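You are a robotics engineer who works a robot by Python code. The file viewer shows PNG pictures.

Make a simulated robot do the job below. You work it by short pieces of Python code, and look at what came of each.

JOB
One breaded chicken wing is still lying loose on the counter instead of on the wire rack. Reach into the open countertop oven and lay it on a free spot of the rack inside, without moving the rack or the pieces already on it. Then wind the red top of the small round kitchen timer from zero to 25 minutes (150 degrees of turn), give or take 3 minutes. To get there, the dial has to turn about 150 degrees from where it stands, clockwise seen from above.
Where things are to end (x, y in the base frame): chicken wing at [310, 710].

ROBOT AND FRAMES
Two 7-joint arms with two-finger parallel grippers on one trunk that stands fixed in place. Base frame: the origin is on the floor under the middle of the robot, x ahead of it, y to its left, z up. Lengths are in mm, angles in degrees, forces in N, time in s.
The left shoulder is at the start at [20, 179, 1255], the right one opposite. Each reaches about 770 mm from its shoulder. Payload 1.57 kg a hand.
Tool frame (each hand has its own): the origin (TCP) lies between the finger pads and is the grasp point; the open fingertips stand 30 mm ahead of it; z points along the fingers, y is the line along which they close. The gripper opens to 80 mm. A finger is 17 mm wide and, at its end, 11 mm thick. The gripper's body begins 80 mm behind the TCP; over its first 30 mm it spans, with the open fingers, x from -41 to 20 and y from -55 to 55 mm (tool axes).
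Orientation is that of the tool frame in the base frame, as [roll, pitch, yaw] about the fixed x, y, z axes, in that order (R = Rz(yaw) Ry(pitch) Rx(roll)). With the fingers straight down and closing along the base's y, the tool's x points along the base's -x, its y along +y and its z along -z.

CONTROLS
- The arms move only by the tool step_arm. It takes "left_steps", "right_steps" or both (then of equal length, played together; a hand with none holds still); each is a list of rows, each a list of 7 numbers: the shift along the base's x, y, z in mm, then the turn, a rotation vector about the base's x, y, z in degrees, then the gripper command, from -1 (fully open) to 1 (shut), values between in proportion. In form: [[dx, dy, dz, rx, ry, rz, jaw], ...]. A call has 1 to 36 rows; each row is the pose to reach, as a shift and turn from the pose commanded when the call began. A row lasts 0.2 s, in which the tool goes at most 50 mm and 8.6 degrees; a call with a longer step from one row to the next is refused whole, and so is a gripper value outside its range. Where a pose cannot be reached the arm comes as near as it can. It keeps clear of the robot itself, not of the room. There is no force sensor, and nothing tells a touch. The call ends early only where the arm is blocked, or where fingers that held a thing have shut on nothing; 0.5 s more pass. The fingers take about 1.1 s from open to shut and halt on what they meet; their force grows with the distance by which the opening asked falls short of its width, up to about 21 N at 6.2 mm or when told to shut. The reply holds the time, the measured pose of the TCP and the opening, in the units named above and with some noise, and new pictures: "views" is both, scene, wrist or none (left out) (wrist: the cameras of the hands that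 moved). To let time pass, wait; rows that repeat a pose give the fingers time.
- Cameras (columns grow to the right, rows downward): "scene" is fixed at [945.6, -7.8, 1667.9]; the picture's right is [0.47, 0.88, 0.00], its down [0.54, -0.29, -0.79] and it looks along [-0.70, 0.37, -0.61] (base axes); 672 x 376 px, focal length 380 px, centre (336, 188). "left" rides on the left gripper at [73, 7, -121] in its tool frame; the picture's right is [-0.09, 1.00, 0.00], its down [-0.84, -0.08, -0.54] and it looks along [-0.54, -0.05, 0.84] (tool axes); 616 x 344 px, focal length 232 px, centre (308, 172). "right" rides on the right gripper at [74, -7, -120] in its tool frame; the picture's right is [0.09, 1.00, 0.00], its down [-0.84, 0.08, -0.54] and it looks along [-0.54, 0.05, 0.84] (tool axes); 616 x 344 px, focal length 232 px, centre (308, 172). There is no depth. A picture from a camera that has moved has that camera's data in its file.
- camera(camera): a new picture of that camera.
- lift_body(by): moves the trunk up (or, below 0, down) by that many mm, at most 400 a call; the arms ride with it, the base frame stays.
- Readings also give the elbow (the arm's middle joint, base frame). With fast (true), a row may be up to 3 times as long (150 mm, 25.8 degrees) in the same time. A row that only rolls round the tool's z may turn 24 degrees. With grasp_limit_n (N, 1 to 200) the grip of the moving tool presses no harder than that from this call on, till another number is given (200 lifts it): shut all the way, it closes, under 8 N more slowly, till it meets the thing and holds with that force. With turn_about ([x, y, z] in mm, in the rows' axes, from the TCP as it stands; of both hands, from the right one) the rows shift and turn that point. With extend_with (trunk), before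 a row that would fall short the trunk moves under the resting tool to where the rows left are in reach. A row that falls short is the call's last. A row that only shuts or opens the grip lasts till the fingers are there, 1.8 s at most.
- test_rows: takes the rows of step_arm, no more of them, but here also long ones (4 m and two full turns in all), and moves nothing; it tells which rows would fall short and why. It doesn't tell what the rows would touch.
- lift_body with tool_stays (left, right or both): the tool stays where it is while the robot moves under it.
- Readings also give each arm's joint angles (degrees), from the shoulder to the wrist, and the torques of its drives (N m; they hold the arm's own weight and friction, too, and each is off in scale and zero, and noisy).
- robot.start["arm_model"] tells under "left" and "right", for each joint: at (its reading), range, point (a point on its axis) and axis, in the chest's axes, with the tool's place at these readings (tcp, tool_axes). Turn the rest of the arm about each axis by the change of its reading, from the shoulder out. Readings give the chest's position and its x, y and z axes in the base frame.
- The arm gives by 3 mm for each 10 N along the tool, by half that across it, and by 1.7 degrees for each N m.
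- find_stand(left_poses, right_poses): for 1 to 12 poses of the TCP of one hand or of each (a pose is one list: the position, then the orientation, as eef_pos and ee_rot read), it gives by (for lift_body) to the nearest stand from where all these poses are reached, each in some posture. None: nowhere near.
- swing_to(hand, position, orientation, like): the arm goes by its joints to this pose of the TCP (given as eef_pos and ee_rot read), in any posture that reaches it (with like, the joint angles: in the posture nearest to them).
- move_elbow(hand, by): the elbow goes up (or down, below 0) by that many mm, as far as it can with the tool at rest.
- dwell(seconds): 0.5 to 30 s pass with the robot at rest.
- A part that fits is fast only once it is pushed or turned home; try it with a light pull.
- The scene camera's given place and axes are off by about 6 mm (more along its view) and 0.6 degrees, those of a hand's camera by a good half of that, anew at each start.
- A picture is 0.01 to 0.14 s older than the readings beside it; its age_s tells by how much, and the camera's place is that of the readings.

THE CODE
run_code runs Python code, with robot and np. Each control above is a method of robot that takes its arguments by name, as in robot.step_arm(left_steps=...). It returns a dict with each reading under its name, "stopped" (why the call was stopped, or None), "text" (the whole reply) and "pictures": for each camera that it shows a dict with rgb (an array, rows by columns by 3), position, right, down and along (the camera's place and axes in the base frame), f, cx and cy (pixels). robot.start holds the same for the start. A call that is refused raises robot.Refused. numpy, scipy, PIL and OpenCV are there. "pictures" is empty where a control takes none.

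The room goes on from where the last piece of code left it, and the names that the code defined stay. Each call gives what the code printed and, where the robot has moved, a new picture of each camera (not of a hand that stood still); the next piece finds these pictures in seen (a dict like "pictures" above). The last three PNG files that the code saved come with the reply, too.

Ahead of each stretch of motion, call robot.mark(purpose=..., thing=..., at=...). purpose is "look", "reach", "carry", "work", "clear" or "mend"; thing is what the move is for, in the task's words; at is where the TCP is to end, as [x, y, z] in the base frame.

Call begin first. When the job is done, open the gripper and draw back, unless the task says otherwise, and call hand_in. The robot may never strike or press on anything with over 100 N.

Request:
begin()

```text
The code runs in /workdir/runs/start0.
clock: 0.0
left_eef_pos: [297.6, 393.0, 1285.2]
left_ee_rot: [179.9, 0.2, -179.7]
left_width: 79.9
left_joint angles: [2.6, 121.8, 15.7, 93.8, 124.0, -103.7, 11.9]
left_joint torques: [4.9, 9.85, 5.71, -2.58, 0.1, -0.04, 0.19]
left_elbow: [38.5, 423.3, 1414.9]
right_eef_pos: [398.6, 34.9, 1354.8]
right_ee_rot: [180.0, 0.1, -180.0]
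right_width: 80.0
right_joint angles: [128.6, -0.5, -88.7, 48.2, -59.7, 115.2, -123.9]
right_joint torques: [11.45, 1.52, 3.22, -1.83, 0.02, -0.05, 0.11]
right_elbow: [249.2, -147.9, 1435.5]
trunk travel left (down, up): [-308.0, 262.0]
chest position: [-0.2, -0.4, 1254.2]
chest axes: [[1.0, 0.0004, 0.0], [-0.0004, 1.0, 0.0], [0.0, 0.0, 1.0]]
at 0 s; pictures: scene, right, left
```

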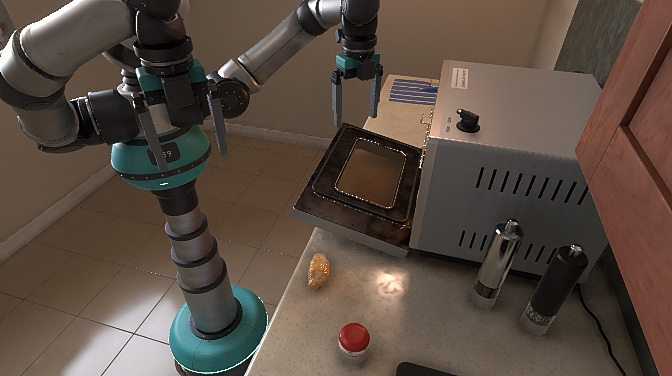

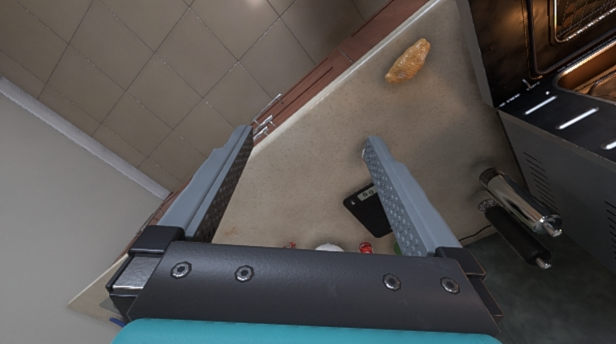

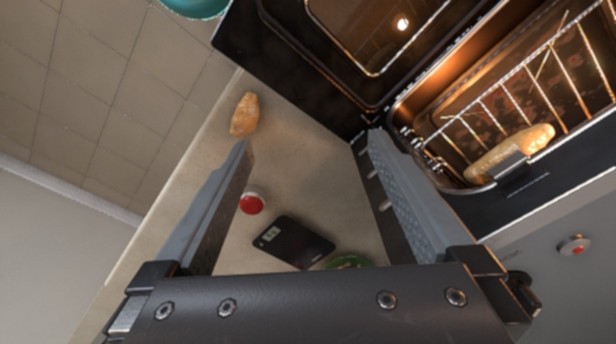

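```python
from PIL import Image
import json
S=robot.start
print(S.keys())
for k,p in S['pictures'].items():
    print(k,{a:b for a,b in p.items() if a!='rgb'})
    im=Image.fromarray(p['rgb']); im.resize((im.width*2,im.height*2),Image.LANCZOS).save(f'{k}0.png')
print(S['arm_model'])
print(S['text'])
```

```text
dict_keys(['stopped', 'text', 'clock', 'left_eef_pos', 'left_ee_rot', 'left_width', 'left_joint angles', 'left_joint torques', 'left_elbow', 'right_eef_pos', 'right_ee_rot', 'right_width', 'right_joint angles', 'right_joint torques', 'right_elbow', 'trunk travel left (down, up)', 'chest position', 'chest axes', 'pictures', 'arm_model'])
scene {'position': array([ 945.6,   -7.8, 1667.9]), 'right': array([0.4721, 0.8816, 0.    ]), 'down': array([ 0.5408, -0.2896, -0.7897]), 'along': array([-0.6962,  0.3728, -0.6135]), 'f': 380.3, 'cx': 336.0, 'cy': 188.0, 'age_s': 0.109}
right {'position': array([ 324.4,   30.4, 1474.7]), 'right': array([-9.220e-02,  9.957e-01, -3.000e-04]), 'down': array([0.8361, 0.0776, 0.543 ]), 'along': array([ 0.5407,  0.0497, -0.8398]), 'f': 232.1, 'cx': 308.0, 'cy': 172.0, 'age_s': 0.049}
left {'position': array([ 222.1,  398.6, 1405.5]), 'right': array([0.0893, 0.996 , 0.001 ]), 'down': array([ 0.8362, -0.0755,  0.5431]), 'along': array([ 0.5411, -0.0477, -0.8396]), 'f': 232.1, 'cx': 308.0, 'cy': 172.0, 'age_s': 0.025}
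{'left': {'at': [2.57, 121.79, 15.74, 93.76, 123.97, -103.73, 11.92], 'range': [[-66.0, 170.0], [-23.0, 147.0], [-147.0, 147.0], [2.0, 144.0], [-164.0, 164.0], [-115.0, 115.0], [-172.0, 172.0]], 'point': [[20.0, 113.2, 0.0], [20.0, 179.2, 0.0], [17.9, 253.5, 46.0], [40.1, 422.7, 161.0], [122.9, 429.4, 196.8], [296.7, 393.1, 240.4], [296.8, 393.1, 185.4]], 'axis': [[0.0, -1.0, 0.0], [0.999, 0.0, 0.0448], [0.0236, -0.85, -0.5262], [0.3076, 0.507, -0.8052], [-0.9507, 0.1984, -0.2383], [-0.2041, -0.9789, -0.0005], [-0.001, -0.0003, 1.0]], 'slides': [False, False, False, False, False, False, False], 'tcp': [296.9, 393.2, 30.4], 'tool_axes': [[-1.0, -0.0025, -0.001], [-0.0025, 1.0, 0.0002], [0.001, 0.0003, -1.0]]}, 'right': {'at': [128.64, -0.5, -88.68, 48.23, -59.66, 115.16, -123.9], 'range': [[-66.0, 170.0], [-23.0, 147.0], [-147.0, 147.0], [2.0, 144.0], [-164.0, 164.0], [-115.0, 115.0], [-172.0, 172.0]], 'point': [[20.0, -113.2, 0.0], [20.0, -179.2, 0.0], [88.2, -178.5, 54.5], [246.9, -148.4, 182.2], [307.1, -102.4, 231.7], [399.4, 34.9, 309.5], [399.4, 34.9, 254.5]], 'axis': [[0.0, -1.0, 0.0], [0.6244, 0.0, -0.7811], [0.7811, 0.0086, 0.6244], [-0.6241, -0.0231, 0.781], [0.5046, 0.7513, 0.4254], [-0.8301, 0.5576, -0.0001], [0.0002, 0.0001, -1.0]], 'slides': [False, False, False, False, False, False, False], 'tcp': [399.4, 34.9, 99.5], 'tool_axes': [[-1.0, -0.0002, -0.0002], [-0.0002, 1.0, 0.0001], [0.0002, 0.0001, -1.0]]}}
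clock: 0.0
left_eef_pos: [297.6, 393.0, 1285.2]
left_ee_rot: [179.9, 0.2, -179.7]
left_width: 79.9
left_joint angles: [2.6, 121.8, 15.7, 93.8, 124.0, -103.7, 11.9]
left_joint torques: [4.9, 9.85, 5.71, -2.58, 0.1, -0.04, 0.19]
left_elbow: [38.5, 423.3, 1414.9]
right_eef_pos: [398.6, 34.9, 1354.8]
right_ee_rot: [180.0, 0.1, -180.0]
right_width: 80.0
right_joint angles: [128.6, -0.5, -88.7, 48.2, -59.7, 115.2, -123.9]
right_joint torques: [11.45, 1.52, 3.22, -1.83, 0.02, -0.05, 0.11]
right_elbow: [249.2, -147.9, 1435.5]
trunk travel left (down, up): [-308.0, 262.0]
chest position: [-0.2, -0.4, 1254.2]
chest axes: [[1.0, 0.0004, 0.0], [-0.0004, 1.0, 0.0], [0.0, 0.0, 1.0]]
at 0 s; pictures: scene0.png, right0.png, left0.png
```

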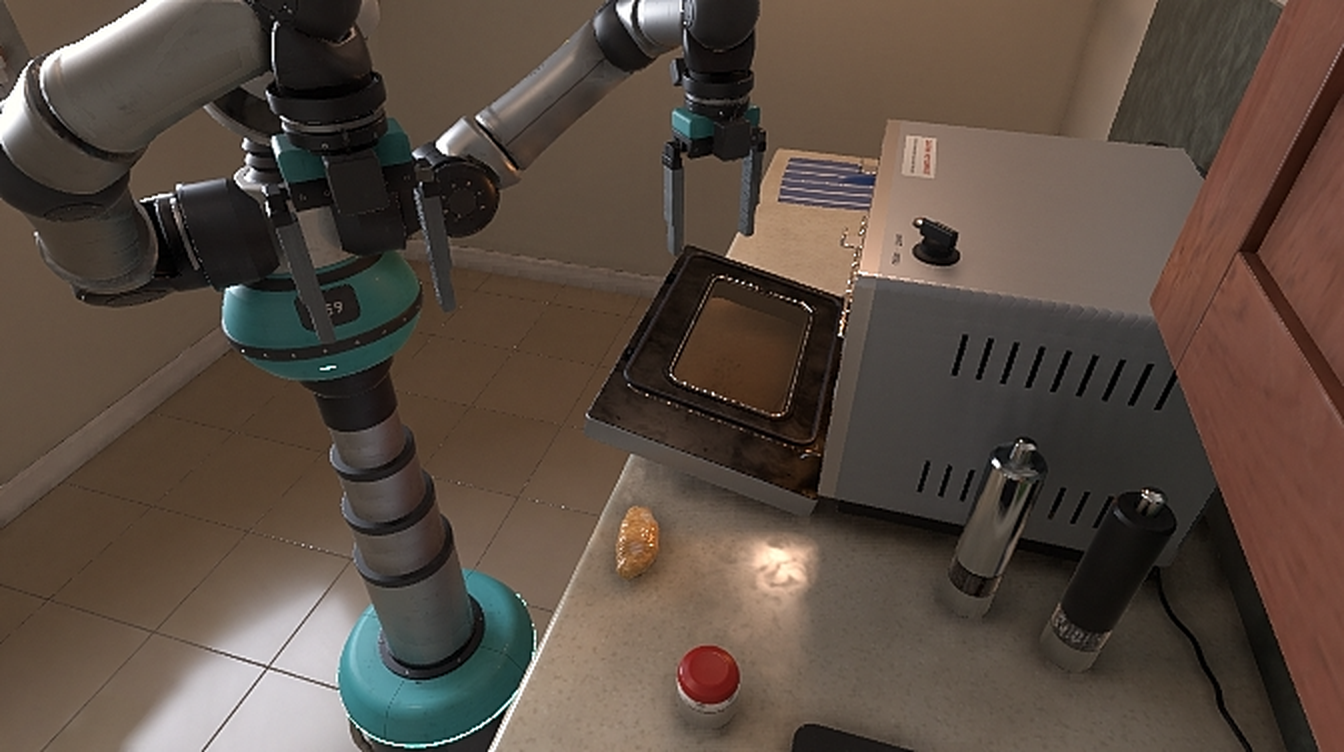

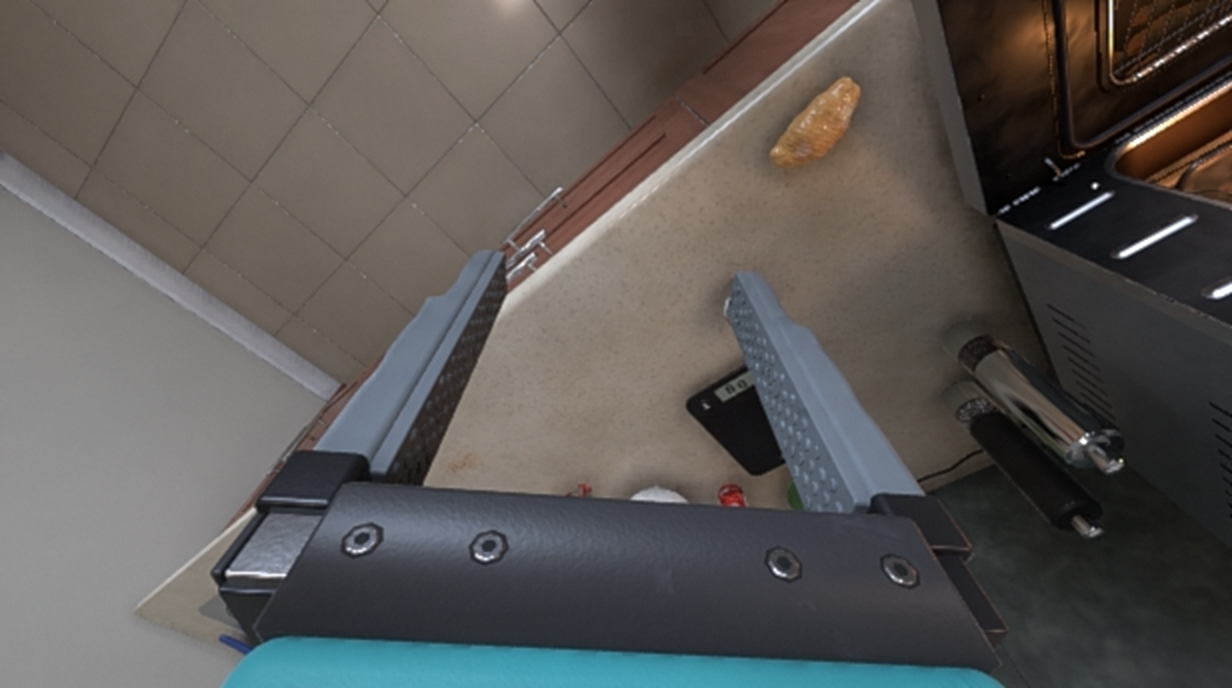

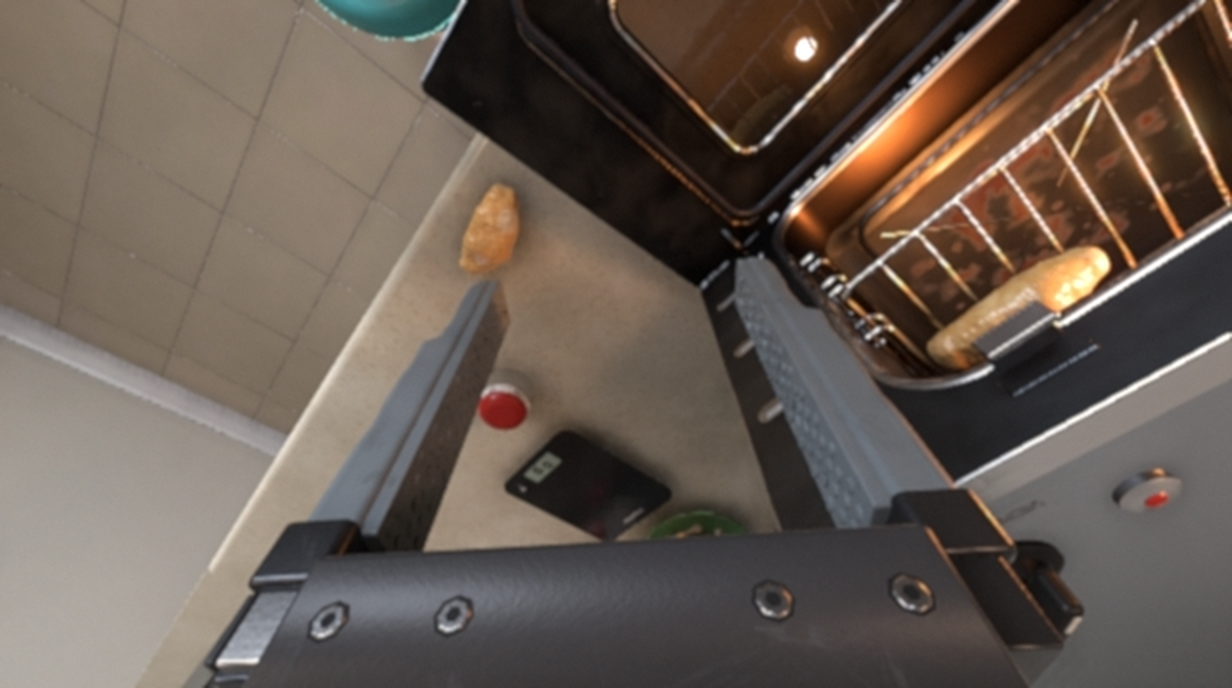

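```python
import cv2
from scipy.spatial.transform import Rotation as Rot
np.set_printoptions(precision=1,suppress=True,linewidth=160)
def ray(p,u,v):
    d=p['along']+p['right']*(u-p['cx'])/p['f']+p['down']*(v-p['cy'])/p['f']
    return np.array(p['position'],float),d/np.linalg.norm(d)
def tri(obs):
    A=np.zeros((3,3));b=np.zeros(3);R=[]
    for p,u,v in obs:
        o,d=ray(p,u,v);M=np.eye(3)-np.outer(d,d);A+=M;b+=M@o;R.append((o,M))
    x=np.linalg.solve(A,b)
    return x,np.array([np.linalg.norm(M@(x-o)) for o,M in R])
def atz(p,u,v,z):
    o,d=ray(p,u,v);return o+d*(z-o[2])/d[2]
def proj(p,X):
    d=np.array(X,float)-p['position'];z=d@p['along']
    return np.array([p['cx']+p['f']*(d@p['right'])/z,p['cy']+p['f']*(d@p['down'])/z])
def crop(p,box,s,name,gain=1.0,gamma=1.0,grid=20):
    x0,y0,x1,y1=box
    a=p['rgb'][y0:y1,x0:x1].astype(float)/255
    a=(np.clip(a*gain,0,1)**gamma*255).astype(np.uint8)
    a=cv2.resize(a,None,fx=s,fy=s,interpolation=cv2.INTER_CUBIC)
    if grid:
        for x in range((x0//grid+1)*grid,x1,grid):
            X=int((x-x0+.5)*s);cv2.line(a,(X,0),(X,8),(0,255,0),1);cv2.putText(a,str(x),(X-12,20),0,0.4,(0,255,0),1)
        for y in range((y0//grid+1)*grid,y1,grid):
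            Y=int((y-y0+.5)*s);cv2.line(a,(0,Y),(8,Y),(0,255,0),1);cv2.putText(a,str(y),(10,Y+4),0,0.4,(0,255,0),1)
    Image.fromarray(a).save(name);return a
P0=S['pictures'];sc,le,ri=P0['scene'],P0['left'],P0['right']
print('wing',tri([(sc,319,270),(ri,408,61),(le,245,114)]))
print('wing tip a',tri([(sc,320,253),(ri,425,39),(le,251,92)]))
print('wing tip b',tri([(sc,313,288),(ri,387,81),(le,236,135)]))
print('timer',tri([(sc,354,336),(le,251.5,204)]))
print('door corner',tri([(sc,293,206),(le,211.5,43)]))
print('hinge',tri([(sc,410,248),(le,350,143.5),(ri,498,108)]))
print('knob',tri([(sc,468,122),(le,520,285)]))
crop(sc,(280,40,620,280),4,'a.png',gamma=0.7)
crop(le,(340,0,616,344),4,'b.png',gamma=0.7)
crop(sc,(290,240,400,376),8,'c.png')
```

```text
wing (array([374.7, 250.7, 923.3]), array([1. , 1.1, 0.4]))
wing tip a (array([330.2, 273.8, 927.3]), array([1.8, 2.4, 0.9]))
wing tip b (array([419. , 216.6, 923.4]), array([4.1, 1.4, 2.8]))
timer (array([590.3, 224. , 961.6]), array([0.3, 0.3]))
door corner (array([ 232.4,  253. , 1022.7]), array([5.4, 5.4]))
hinge (array([446.8, 469.8, 959. ]), array([1.3, 1.4, 0.1]))
knob (array([ 442.9,  576.5, 1283.9]), array([1.8, 1.8]))
at 0 s; pictures: a.png, b.png, c.png
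```

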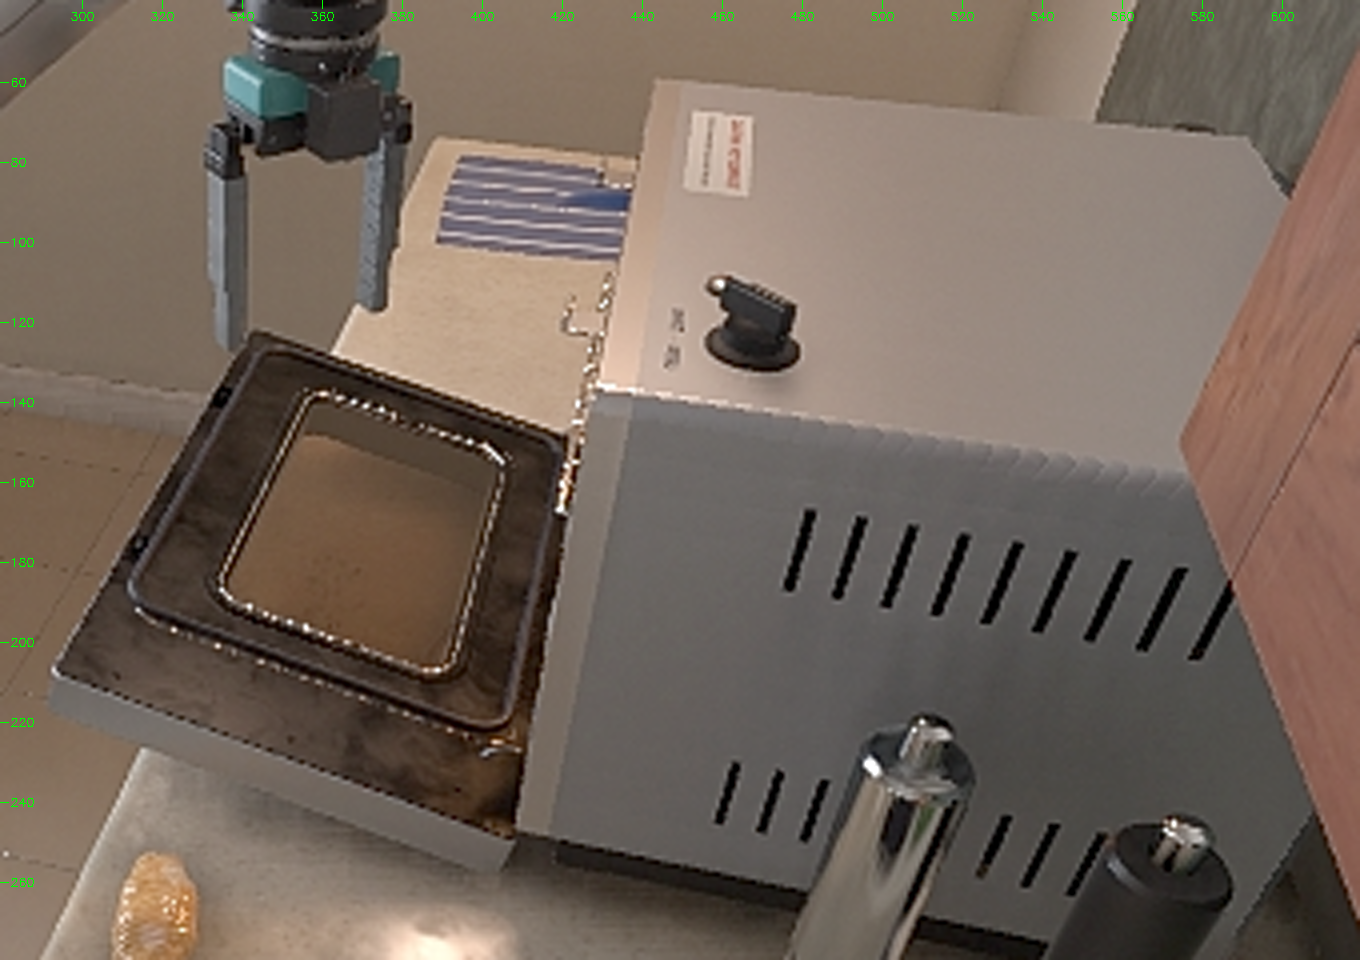

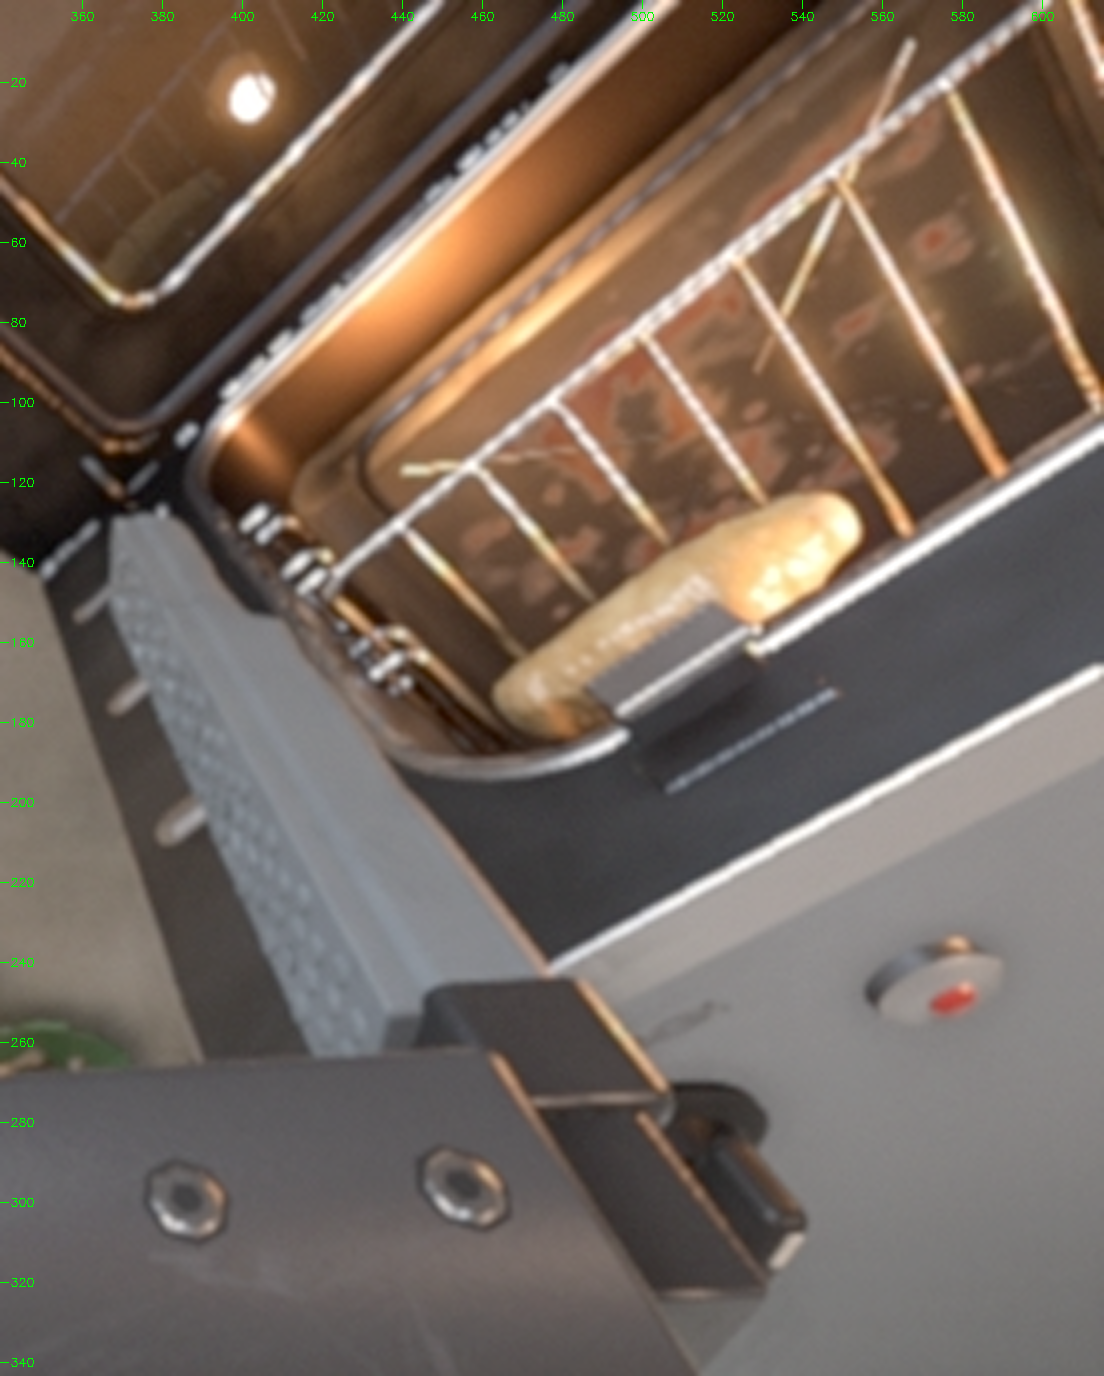

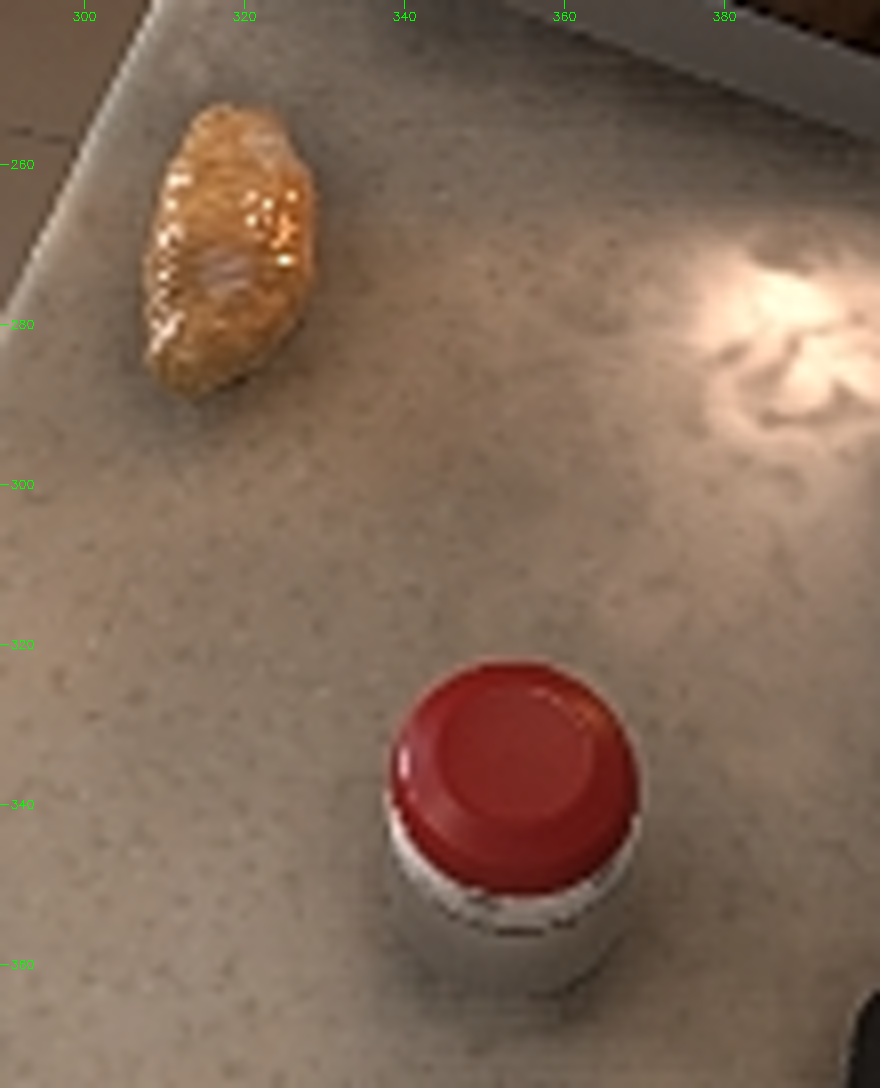

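```python
def snap(cam,n=5):
    L=[robot.camera(camera=cam)['pictures'][cam] for i in range(n)]
    p=dict(L[-1]);p['rgb']=np.mean([l['rgb'] for l in L],0).astype(np.uint8)
    for k in ('position','right','down','along'): p[k]=np.mean([l[k] for l in L],0)
    return p
sc,le,ri=snap('scene'),snap('left'),snap('right')
for z in (1240,1250,1260,1270,1280):
    print(z,atz(sc,428.5,136.5,z),atz(sc,443,59.5,z),atz(sc,591,73,z),atz(sc,577,159,z),'|',atz(le,477,241,z),atz(le,615,167,z))
crop(ri,(430,0,616,200),6,'a.png',gamma=0.6)
crop(le,(200,0,380,230),5,'b.png',gamma=0.7)
crop(ri,(360,20,450,100),10,'c.png',gamma=1)
```

```text
1240 [ 392.6  521.4 1240. ] [  24.7  879.3 1240. ] [ 325.3 1193.  1240. ] [ 606.7  729.7 1240. ] | [ 430.9  558.6 1240. ] [ 346.9  646.1 1240. ]
1250 [ 405.6  509.  1250. ] [  46.2  858.6 1250. ] [ 339.8 1164.9 1250. ] [ 614.6  712.4 1250. ] | [ 418.3  549.  1250. ] [ 339.4  631.2 1250. ]
1260 [ 418.5  496.6 1260. ] [  67.7  837.8 1260. ] [ 354.3 1136.9 1260. ] [ 622.5  695.2 1260. ] | [ 405.7  539.3 1260. ] [ 331.9  616.2 1260. ]
1270 [ 431.4  484.3 1270. ] [  89.2  817.1 1270. ] [ 368.8 1108.8 1270. ] [ 630.4  678.  1270. ] | [ 393.1  529.6 1270. ] [ 324.3  601.3 1270. ]
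1280 [ 444.3  471.9 1280. ] [ 110.8  796.4 1280. ] [ 383.3 1080.7 1280. ] [ 638.3  660.7 1280. ] | [ 380.4  520.  1280. ] [ 316.8  586.3 1280. ]
at 0 s; pictures: a.png, b.png, c.png
```

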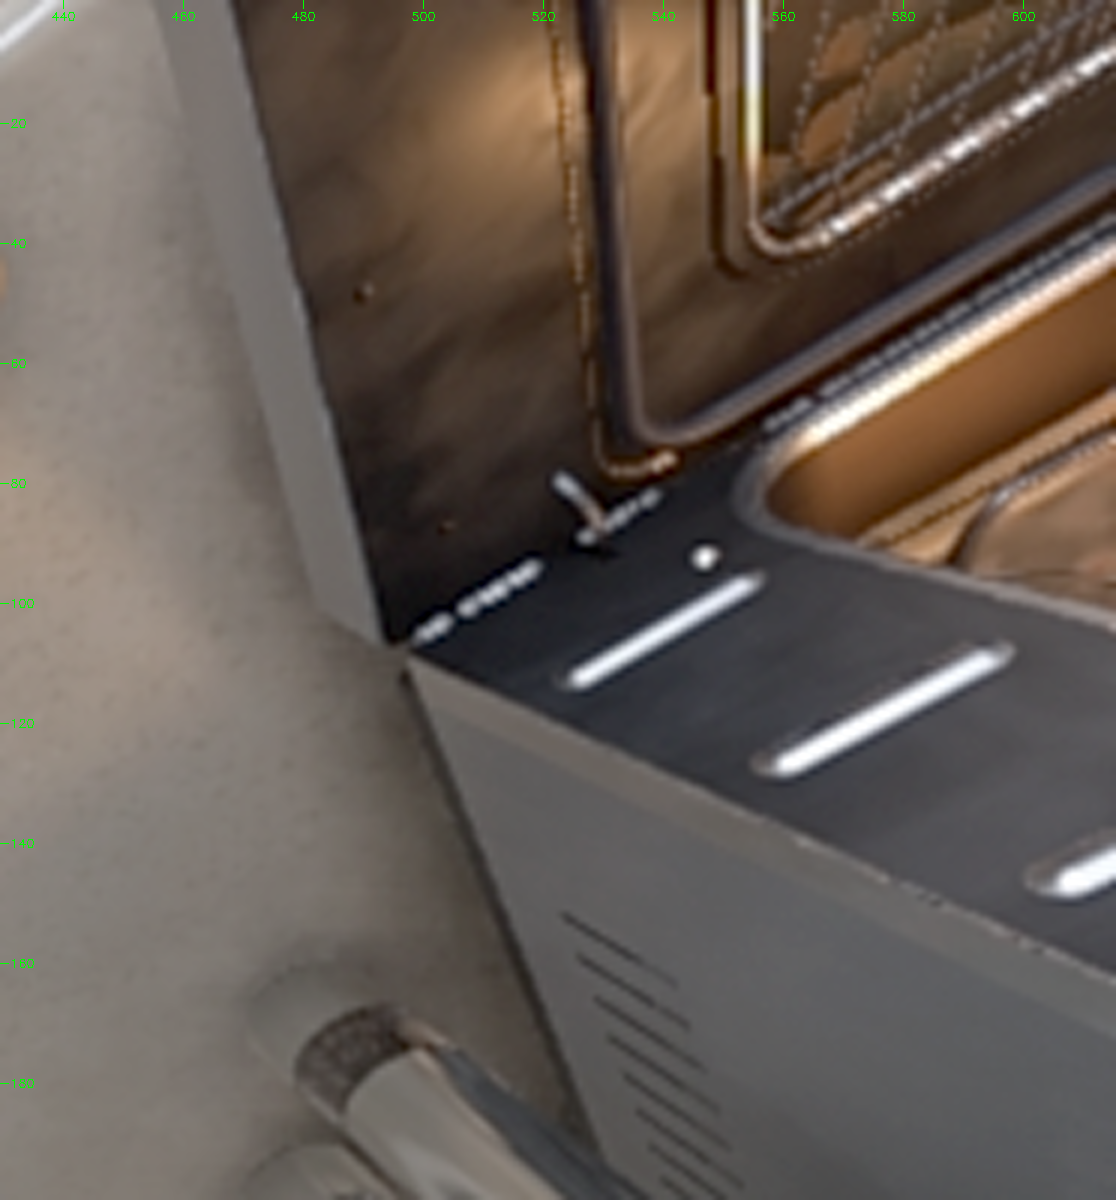

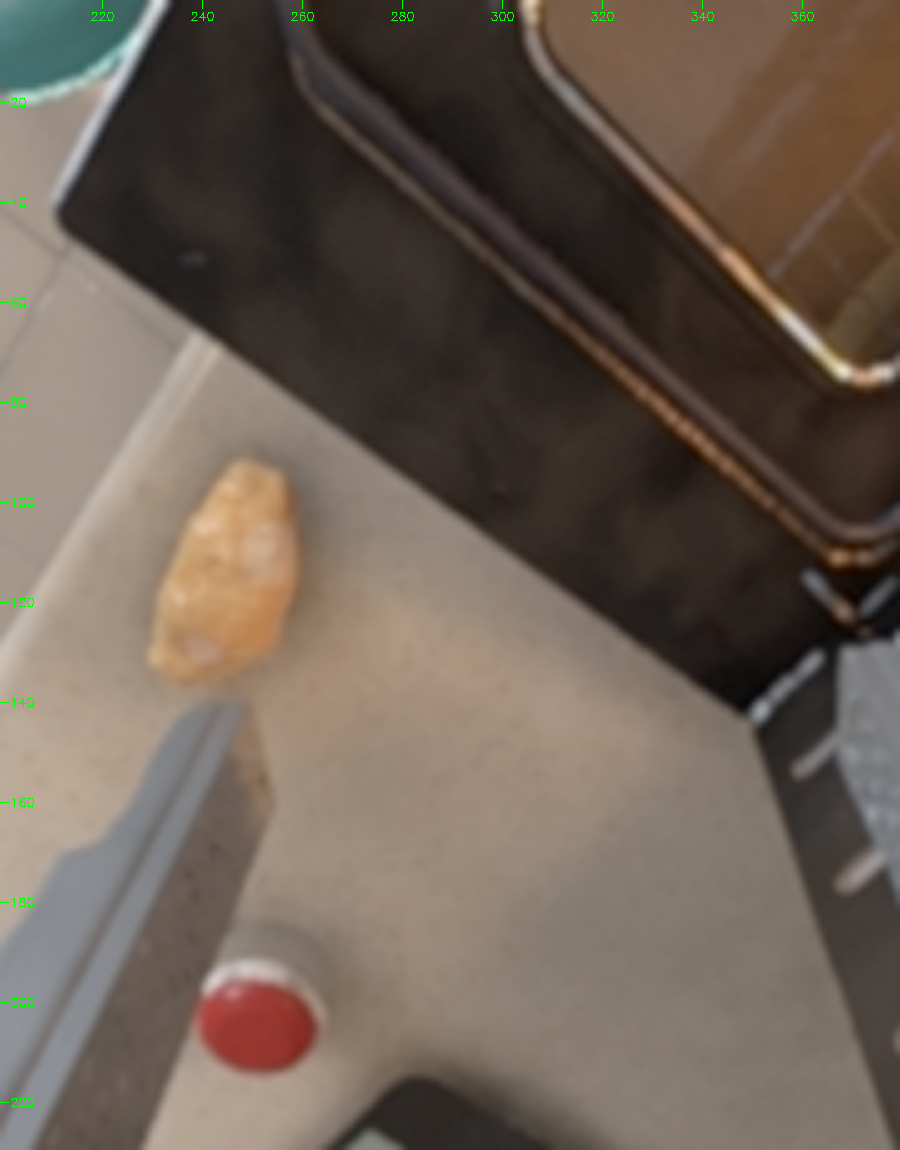

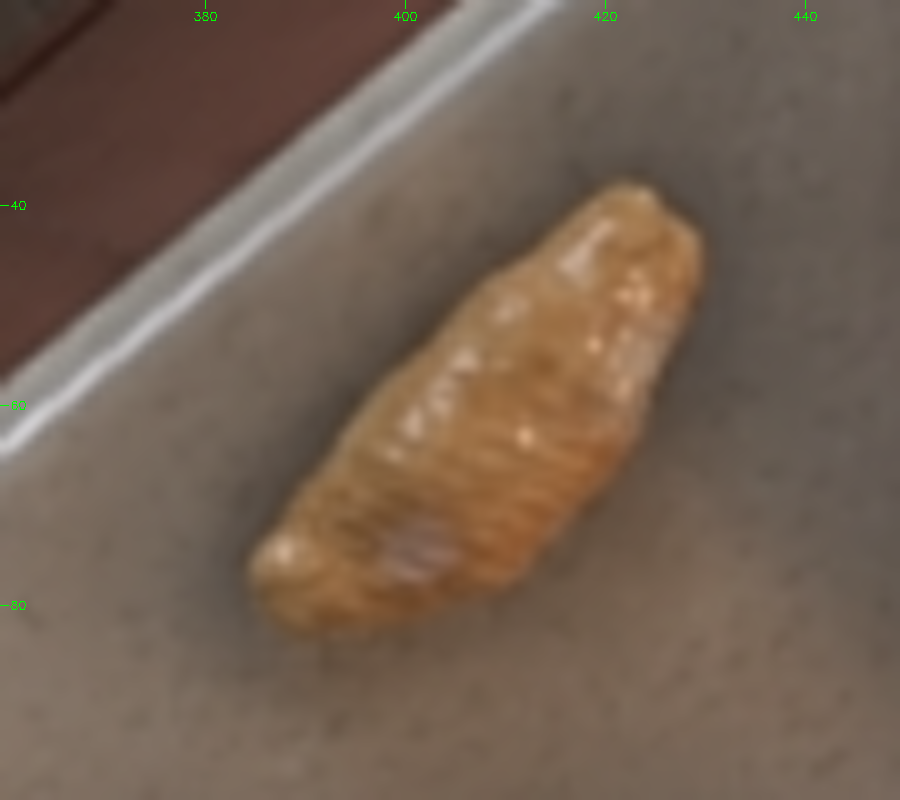

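```python
np.set_printoptions(precision=1,suppress=True,linewidth=160)
O=np.array([447,470,0.]);th=np.radians(45)
A=np.array([np.cos(th),np.sin(th),0]);B=np.array([-np.sin(th),np.cos(th),0]);Z=np.array([0,0,1.])
def ov(X): d=np.array(X)-O;return np.array([d@A,d@B,d[2]])
def bs(a,b,z): return O+a*A+b*B+z*Z
def ata(p,u,v,a):
    o,d=ray(p,u,v);return o+d*(a-(o-O)@A)/(d@A)
def atb(p,u,v,b):
    o,d=ray(p,u,v);return o+d*(b-(o-O)@B)/(d@B)
print('cam',ov(le['position']),'target',ov([310,710,0]),'wing',ov([375,250,923]),'timer',ov([590,224,960]),'lsh',ov([20,179,1255]),'rsh',ov([20,-179,1255]))
for n,uv in dict(top1=(530,161),top2=(615,108),top3=(494,184),c=(460,192),side=(430,183),side2=(388,125),bot=(398,103),bot2=(505,1),edge=(477,241),edge2=(615,167),lat1=(506,197),lat2=(548,173)).items():
    print(n,ov(ata(le,*uv,0)))
for n,uv in dict(side=(570,89),side2=(615,100),bot=(565,72),bot2=(615,42),e=(615,162),h=(498,109)).items():
    print('r',n,ov(ata(ri,*uv,0)))
bars=[(423,144),(440,131),(458,116),(478,100),(500,83),(523,64),(548,43),(576,20)]
for a in (5,15,25,35):
    print(a,[ov(ata(le,*uv,a)) for uv in bars])
for z in (1000,1020,1030): print('door',ov(atz(sc,293,206,z)),ov(atz(sc,343,122,z)),ov(atz(le,211,42,z)),ov(atz(le,232,0,z)))
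print('window',tri([(sc,393,208),(le,372,75),(ri,558,40)]))
for z in (900,910):print('edge',ov(atz(sc,308,241,z)),ov(atz(sc,247,375,z)),ov(atz(le,238,67,z)),ov(atz(le,105,282,z)),ov(atz(ri,412,0,z)),ov(atz(ri,260,148,z)))
```

```text
cam [-209.5  108.5 1405.5] target [ 72.8 266.6   0. ] wing [-206.5 -104.7  923. ] timer [ -72.8 -275.1  960. ] lsh [-507.7   96.2 1255. ] rsh [-760.8 -157.  1255. ]
top1 [   0.   153.6 1234.2]
top2 [   0.   213.6 1235.2]
top3 [  -0.   122.1 1234.2]
c [  -0.    96.4 1220.6]
side [  -0.    78.9 1186.4]
side2 [  -0.    81.6 1011.3]
bot [ -0.  118.8 974.6]
bot2 [  0.  317.7 975.7]
edge [   0.    80.8 1272.6]
edge2 [  -0.   177.6 1273.8]
lat1 [  -0.   120.6 1251.5]
lat2 [   0.   153.2 1252.5]
r side [  -0.    88.1 1021.7]
r side2 [  -0.    89.  1097.2]
r bot [ -0.  121.3 970.3]
r bot2 [  0.  204.3 969.6]
r e [   0.    -0.9 1196.6]
r h [  0.   -1.7 961.6]
5 [array([   5. ,  101.8, 1113.4]), array([   5. ,  127.9, 1115. ]), array([   5. ,  154.6, 1114.5]), array([   5. ,  181.5, 1115.1]), array([   5. ,  208.2, 1116.6]), array([   5. ,  235.1, 1116.3]), array([   5. ,  262.4, 1115.5]), array([   5. ,  289.9, 1115.3])]
15 [array([  15. ,  101.5, 1099.7]), array([  15. ,  128.8, 1101.4]), array([  15. ,  156.8, 1100.9]), array([  15. ,  184.9, 1101.6]), array([  15. ,  212.9, 1103.1]), array([  15. ,  241. , 1102.8]), array([  15. ,  269.6, 1101.9]), array([  15. ,  298.3, 1101.8])]
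25 [array([  25. ,  101.2, 1086.1]), array([  25. ,  129.7, 1087.9]), array([  25. ,  158.9, 1087.4]), array([  25. ,  188.3, 1088. ]), array([  25. ,  217.5, 1089.7]), array([  25. ,  246.9, 1089.3]), array([  25. ,  276.7, 1088.4]), array([  25. ,  306.8, 1088.3])]
35 [array([  35. ,  100.8, 1072.5]), array([  35. ,  130.6, 1074.3]), array([  35. ,  161. , 1073.8]), array([  35. ,  191.8, 1074.5]), array([  35. ,  222.1, 1076.2]), array([  35. ,  252.8, 1075.8]), array([  35. ,  283.9, 1074.9]), array([  35. ,  315.2, 1074.7])]
door [-322.4   23.1 1000. ] [-324.4  519.5 1000. ] [-306.3   -6.  1000. ] [-307.8   60.1 1000. ]
door [-312.3    1.8 1020. ] [-314.2  483.3 1020. ] [-301.5   -0.4 1020. ] [-302.9   62.5 1020. ]
door [-307.2   -8.9 1030. ] [-309.1  465.2 1030. ] [-299.1    2.5 1030. ] [-300.5   63.6 1030. ]
window (array([310.6, 507.3, 970.1]), array([5.5, 3. , 2.8]))
edge [-276.5    2.3  900. ] [-265.3 -384.3  900. ] [-268.1  -39.6  900. ] [ -267.9 -1003.4   900. ] [-293.5  -41.4  900. ] [-257.3 -513.3  900. ]
edge [-272.7   -6.7  910. ] [-261.7 -388.3  910. ] [-267.   -36.6  910. ] [-266.8 -981.4  910. ] [-295.3  -44.6  910. ] [-259.8 -508.3  910. ]
at 0 s; pictures: none, as the robot has not moved
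```

```python
from scipy.optimize import least_squares
AM=S['arm_model']
def fk(hand,q,cz=1254.2):
    m=AM[hand];R=np.eye(3);t=np.zeros(3);pts=[]
    for i in range(7):
        p=np.array(m['point'][i]);ax=np.array(m['axis'][i]);ax=ax/np.linalg.norm(ax)
        pts.append(R@p+t)
        Ri=Rot.from_rotvec(ax*np.radians(q[i]-m['at'][i])).as_matrix()
        t=R@(p-Ri@p)+t;R=R@Ri
    c=np.array([0,0,cz])
    return R@np.array(m['tcp'])+t+c,R@np.array(m['tool_axes']).T,np.array(pts)+c
def toolR(head,th,camup=False):
    h=np.array([np.cos(np.radians(head)),np.sin(np.radians(head)),0]);t=np.radians(th)
    z=h*np.cos(t)-Z*np.sin(t);x=-(h*np.sin(t)+Z*np.cos(t))
    if camup:x=-x
    return np.column_stack([x,np.cross(z,x),z])
def rpy(R): return Rot.from_matrix(R).as_euler('xyz',degrees=True)
def Rm(e): return Rot.from_euler('xyz',e,degrees=True).as_matrix()
def ik(hand,P,R,q0,cz=1254.2,w=0.02):
    lo,hi=np.array(AM[hand]['range']).T
    def f(q):
        p,r,_=fk(hand,q,cz)
        return np.r_[p-P,np.degrees(Rot.from_matrix(r@R.T).as_rotvec())*3,w*(q-q0)]
    s=least_squares(f,np.clip(q0,lo+.01,hi-.01),bounds=(lo,hi))
    return s.x,np.linalg.norm(s.fun[:6])
# wing shape by silhouettes
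def mask(p,box):
    hsv=cv2.cvtColor(p['rgb'],cv2.COLOR_RGB2HSV);m=np.zeros(hsv.shape[:2],np.uint8)
    x0,y0,x1,y1=box;s=4
    im=cv2.resize(p['rgb'][y0:y1,x0:x1],None,fx=s,fy=s,interpolation=cv2.INTER_CUBIC)
    g=np.zeros(im.shape[:2],np.uint8)
    cv2.grabCut(im,g,(20,20,im.shape[1]-40,im.shape[0]-40),np.zeros((1,65)),np.zeros((1,65)),5,cv2.GC_INIT_WITH_RECT)
    g=((g==1)|(g==3)).astype(np.uint8)
    c=max(cv2.findContours(g,cv2.RETR_EXTERNAL,cv2.CHAIN_APPROX_NONE)[0],key=cv2.contourArea)
    c=cv2.convexHull(c)[:,0,:]
    return (c+.5)/s-.5+[x0,y0]
outl={'sc':np.array([(317,252.5),(322,253),(327,259),(329,264),(328.5,274),(326,281),(320,286.5),(313,289.5),(309.5,287),(307.5,283),(307.5,273),(309,263),(312,256)]),
'le':np.array([(248,91),(255,93),(258,98),(259.5,112),(258,121),(254,131),(246,135),(236,136.5),(229.5,132),(230.5,120),(235,106),(243,95)]),
'ri':np.array([(422,37.5),(425,38.5),(429.5,44),(429,50),(423,63),(418,71),(411,78),(398,82),(392,83.5),(387,81.5),(384.5,76),(396,60),(407,48)])}
cams=dict(sc=sc,le=le,ri=ri)
import matplotlib; matplotlib.use('Agg'); import matplotlib.pyplot as plt
fig,ax=plt.subplots(1,3,figsize=(15,5))
for i,z in enumerate((912,920,928)):
    for k in outl:
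        q=np.array([atz(cams[k],*uv,z) for uv in outl[k]]);q=np.vstack([q,q[:1]]);ax[i].plot(q[:,0],q[:,1],label=k)
    ax[i].set_aspect('equal');ax[i].grid();ax[i].set_title(z)
ax[0].legend();plt.savefig('a.png')
q0=np.array(S['left_joint angles'])
for head,t_,cu in [(147,40,False),(135,40,False),(147,40,True),(140,25,True)]:
  for cz in (1254,1200,1150):
    q,e=ik('left',np.array([383,245,930.]),toolR(head,t_,cu),q0,cz);print(head,t_,cu,cz,q,round(e,1),fk('left',q,cz)[2][3])
for head,t_,cu in [(75,30,False),(45,30,False),(15,30,False),(75,18,True)]:
    q,e=ik('left',bs(60,260,1125),toolR(head,t_,cu),q0);print(head,t_,cu,q,round(e,1),ov(fk('left',q)[2][3]))
```

```text
Traceback (most recent call last):
  File "code5", line 42, in <module>
    import matplotlib; matplotlib.use('Agg'); import matplotlib.pyplot as plt
    ^^^^^^^^^^^^^^^^^
ModuleNotFoundError: No module named 'matplotlib'
at 0 s; pictures: none, as the robot has not moved
```

```python
def ortho(p,z,x0,x1,y0,y1,s=3,frame=None):
    xs=np.arange(x0,x1,1/s);ys=np.arange(y1,y0,-1/s);X,Y=np.meshgrid(xs,ys)
    W=np.stack([X,Y,np.full_like(X,z)],-1)
    if frame=='oven': W=O+X[...,None]*A+Y[...,None]*B+z*Z
    d=W-p['position'];zz=d@p['along']
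    u=p['cx']+p['f']*(d@p['right'])/zz;v=p['cy']+p['f']*(d@p['down'])/zz
    u[zz<=0]=-9
    im=cv2.remap(p['rgb'],u.astype(np.float32),v.astype(np.float32),cv2.INTER_CUBIC)
    g=20 if x1-x0<250 else 50
    for x in range(int(x0//g+1)*g,int(x1),g):
        cv2.putText(im,str(x),(int((x-x0)*s)-12,12),0,0.4,(0,255,0),1)
        for y in range(int(y0//g+1)*g,int(y1),g):
            cv2.circle(im,(int((x-x0)*s),int((y1-y)*s)),1,(0,255,0),-1)
    for y in range(int(y0//g+1)*g,int(y1),g): cv2.putText(im,str(y),(2,int((y1-y)*s)+4),0,0.4,(0,255,0),1)
    return im
Image.fromarray(np.hstack([ortho(c,922,300,450,180,320) for c in (sc,le,ri)])).save('a.png')
q0=np.array(S['left_joint angles'])
for head,t_,cu in [(147,40,False),(135,40,False),(147,40,True),(140,25,True)]:
  for cz in (1254,1200,1150):
    q,e=ik('left',np.array([383,245,930.]),toolR(head,t_,cu),q0,cz);print(head,t_,cu,cz,q,round(e,1),fk('left',q,cz)[2][3])
for head,t_,cu in [(75,30,False),(45,30,False),(15,30,False),(75,18,True)]:
    q,e=ik('left',bs(60,260,1125),toolR(head,t_,cu),q0);print(head,t_,cu,q,round(e,1),ov(fk('left',q)[2][3]))
for j4 in (2,5,10,15,20,30,40):
    q=q0.copy();q[3]=j4;pts=fk('left',q)[2];print(j4,np.linalg.norm(pts[5]-pts[1]))
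crop(sc,(100,0,420,190),4,'b.png',gamma=0.6)
crop(sc,(330,315,380,376),16,'c.png',gamma=0.7,grid=10)
```

```text
147 40 False 1254 [-66.  147.   27.7  89.7 123.7 -72.5 172. ] 93.2 [ 259.9  326.8 1333.3]
147 40 False 1200 [-66.  147.   34.3  85.8 122.8 -85.4 172. ] 73.8 [ 260.6  324.4 1281.5]
147 40 False 1150 [-66.  147.   40.8  82.1 121.5 -97.  172. ] 59.7 [ 261.1  322.3 1233.8]
135 40 False 1254 [-66.  147.   30.8  95.  113.  -73.2 172. ] 90.0 [ 260.3  325.6 1334.3]
135 40 False 1200 [-66.  147.   37.7  92.  112.9 -85.9 172. ] 69.1 [ 260.9  323.3 1282.7]
135 40 False 1150 [-66.  147.   44.4  89.  112.4 -97.5 172. ] 53.3 [ 261.2  321.2 1235.2]
147 40 True 1254 [-66.  147.   30.4  94.4 117.5 -72.9   5.6] 88.3 [ 260.2  325.8 1334.2]
147 40 True 1200 [-66.  147.   36.9  90.5 118.3 -85.7   5.2] 67.1 [ 260.8  323.5 1282.4]
147 40 True 1150 [-66.  147.   43.3  86.8 118.5 -97.2   5. ] 50.9 [ 261.2  321.5 1234.8]
140 25 True 1254 [-66.  147.   32.2  96.8 112.6 -79.8   3.3] 122.5 [ 260.4  325.2 1334.8]
140 25 True 1200 [-66.  147.   38.3  93.7 113.4 -91.9   2.7] 101.5 [ 260.9  323.1 1282.9]
140 25 True 1150 [ -66.   147.    44.    90.8  113.8 -103.     2.3] 84.9 [ 261.2  321.3 1235.1]
75 30 False [ 16.1 109.7 -41.8  95.9  39.2 -58.7 103.1] 0.1 [-310.5  296.1 1337.2]
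45 30 False [ 55.  114.4 -76.3  95.2  42.3 -25.2  71.3] 0.1 [-364.4  344.3 1314.2]
15 30 False [ 66.6 111.8 -85.5  73.3 154.2 -27.9 -60.3] 0.1 [-361.3  347.4 1288.6]
75 18 True [-23.3 128.7 -36.3  99.6  27.8 -53.4 -32.4] 0.0 [-277.3  202.4 1400.3]
2 560.8788073198617
5 561.9129154614948
10 562.7817653541955
15 562.5810225985484
20 561.3110711365896
30 555.5752986656664
40 545.6183157358656
at 0 s; pictures: a.png, b.png, c.png
```

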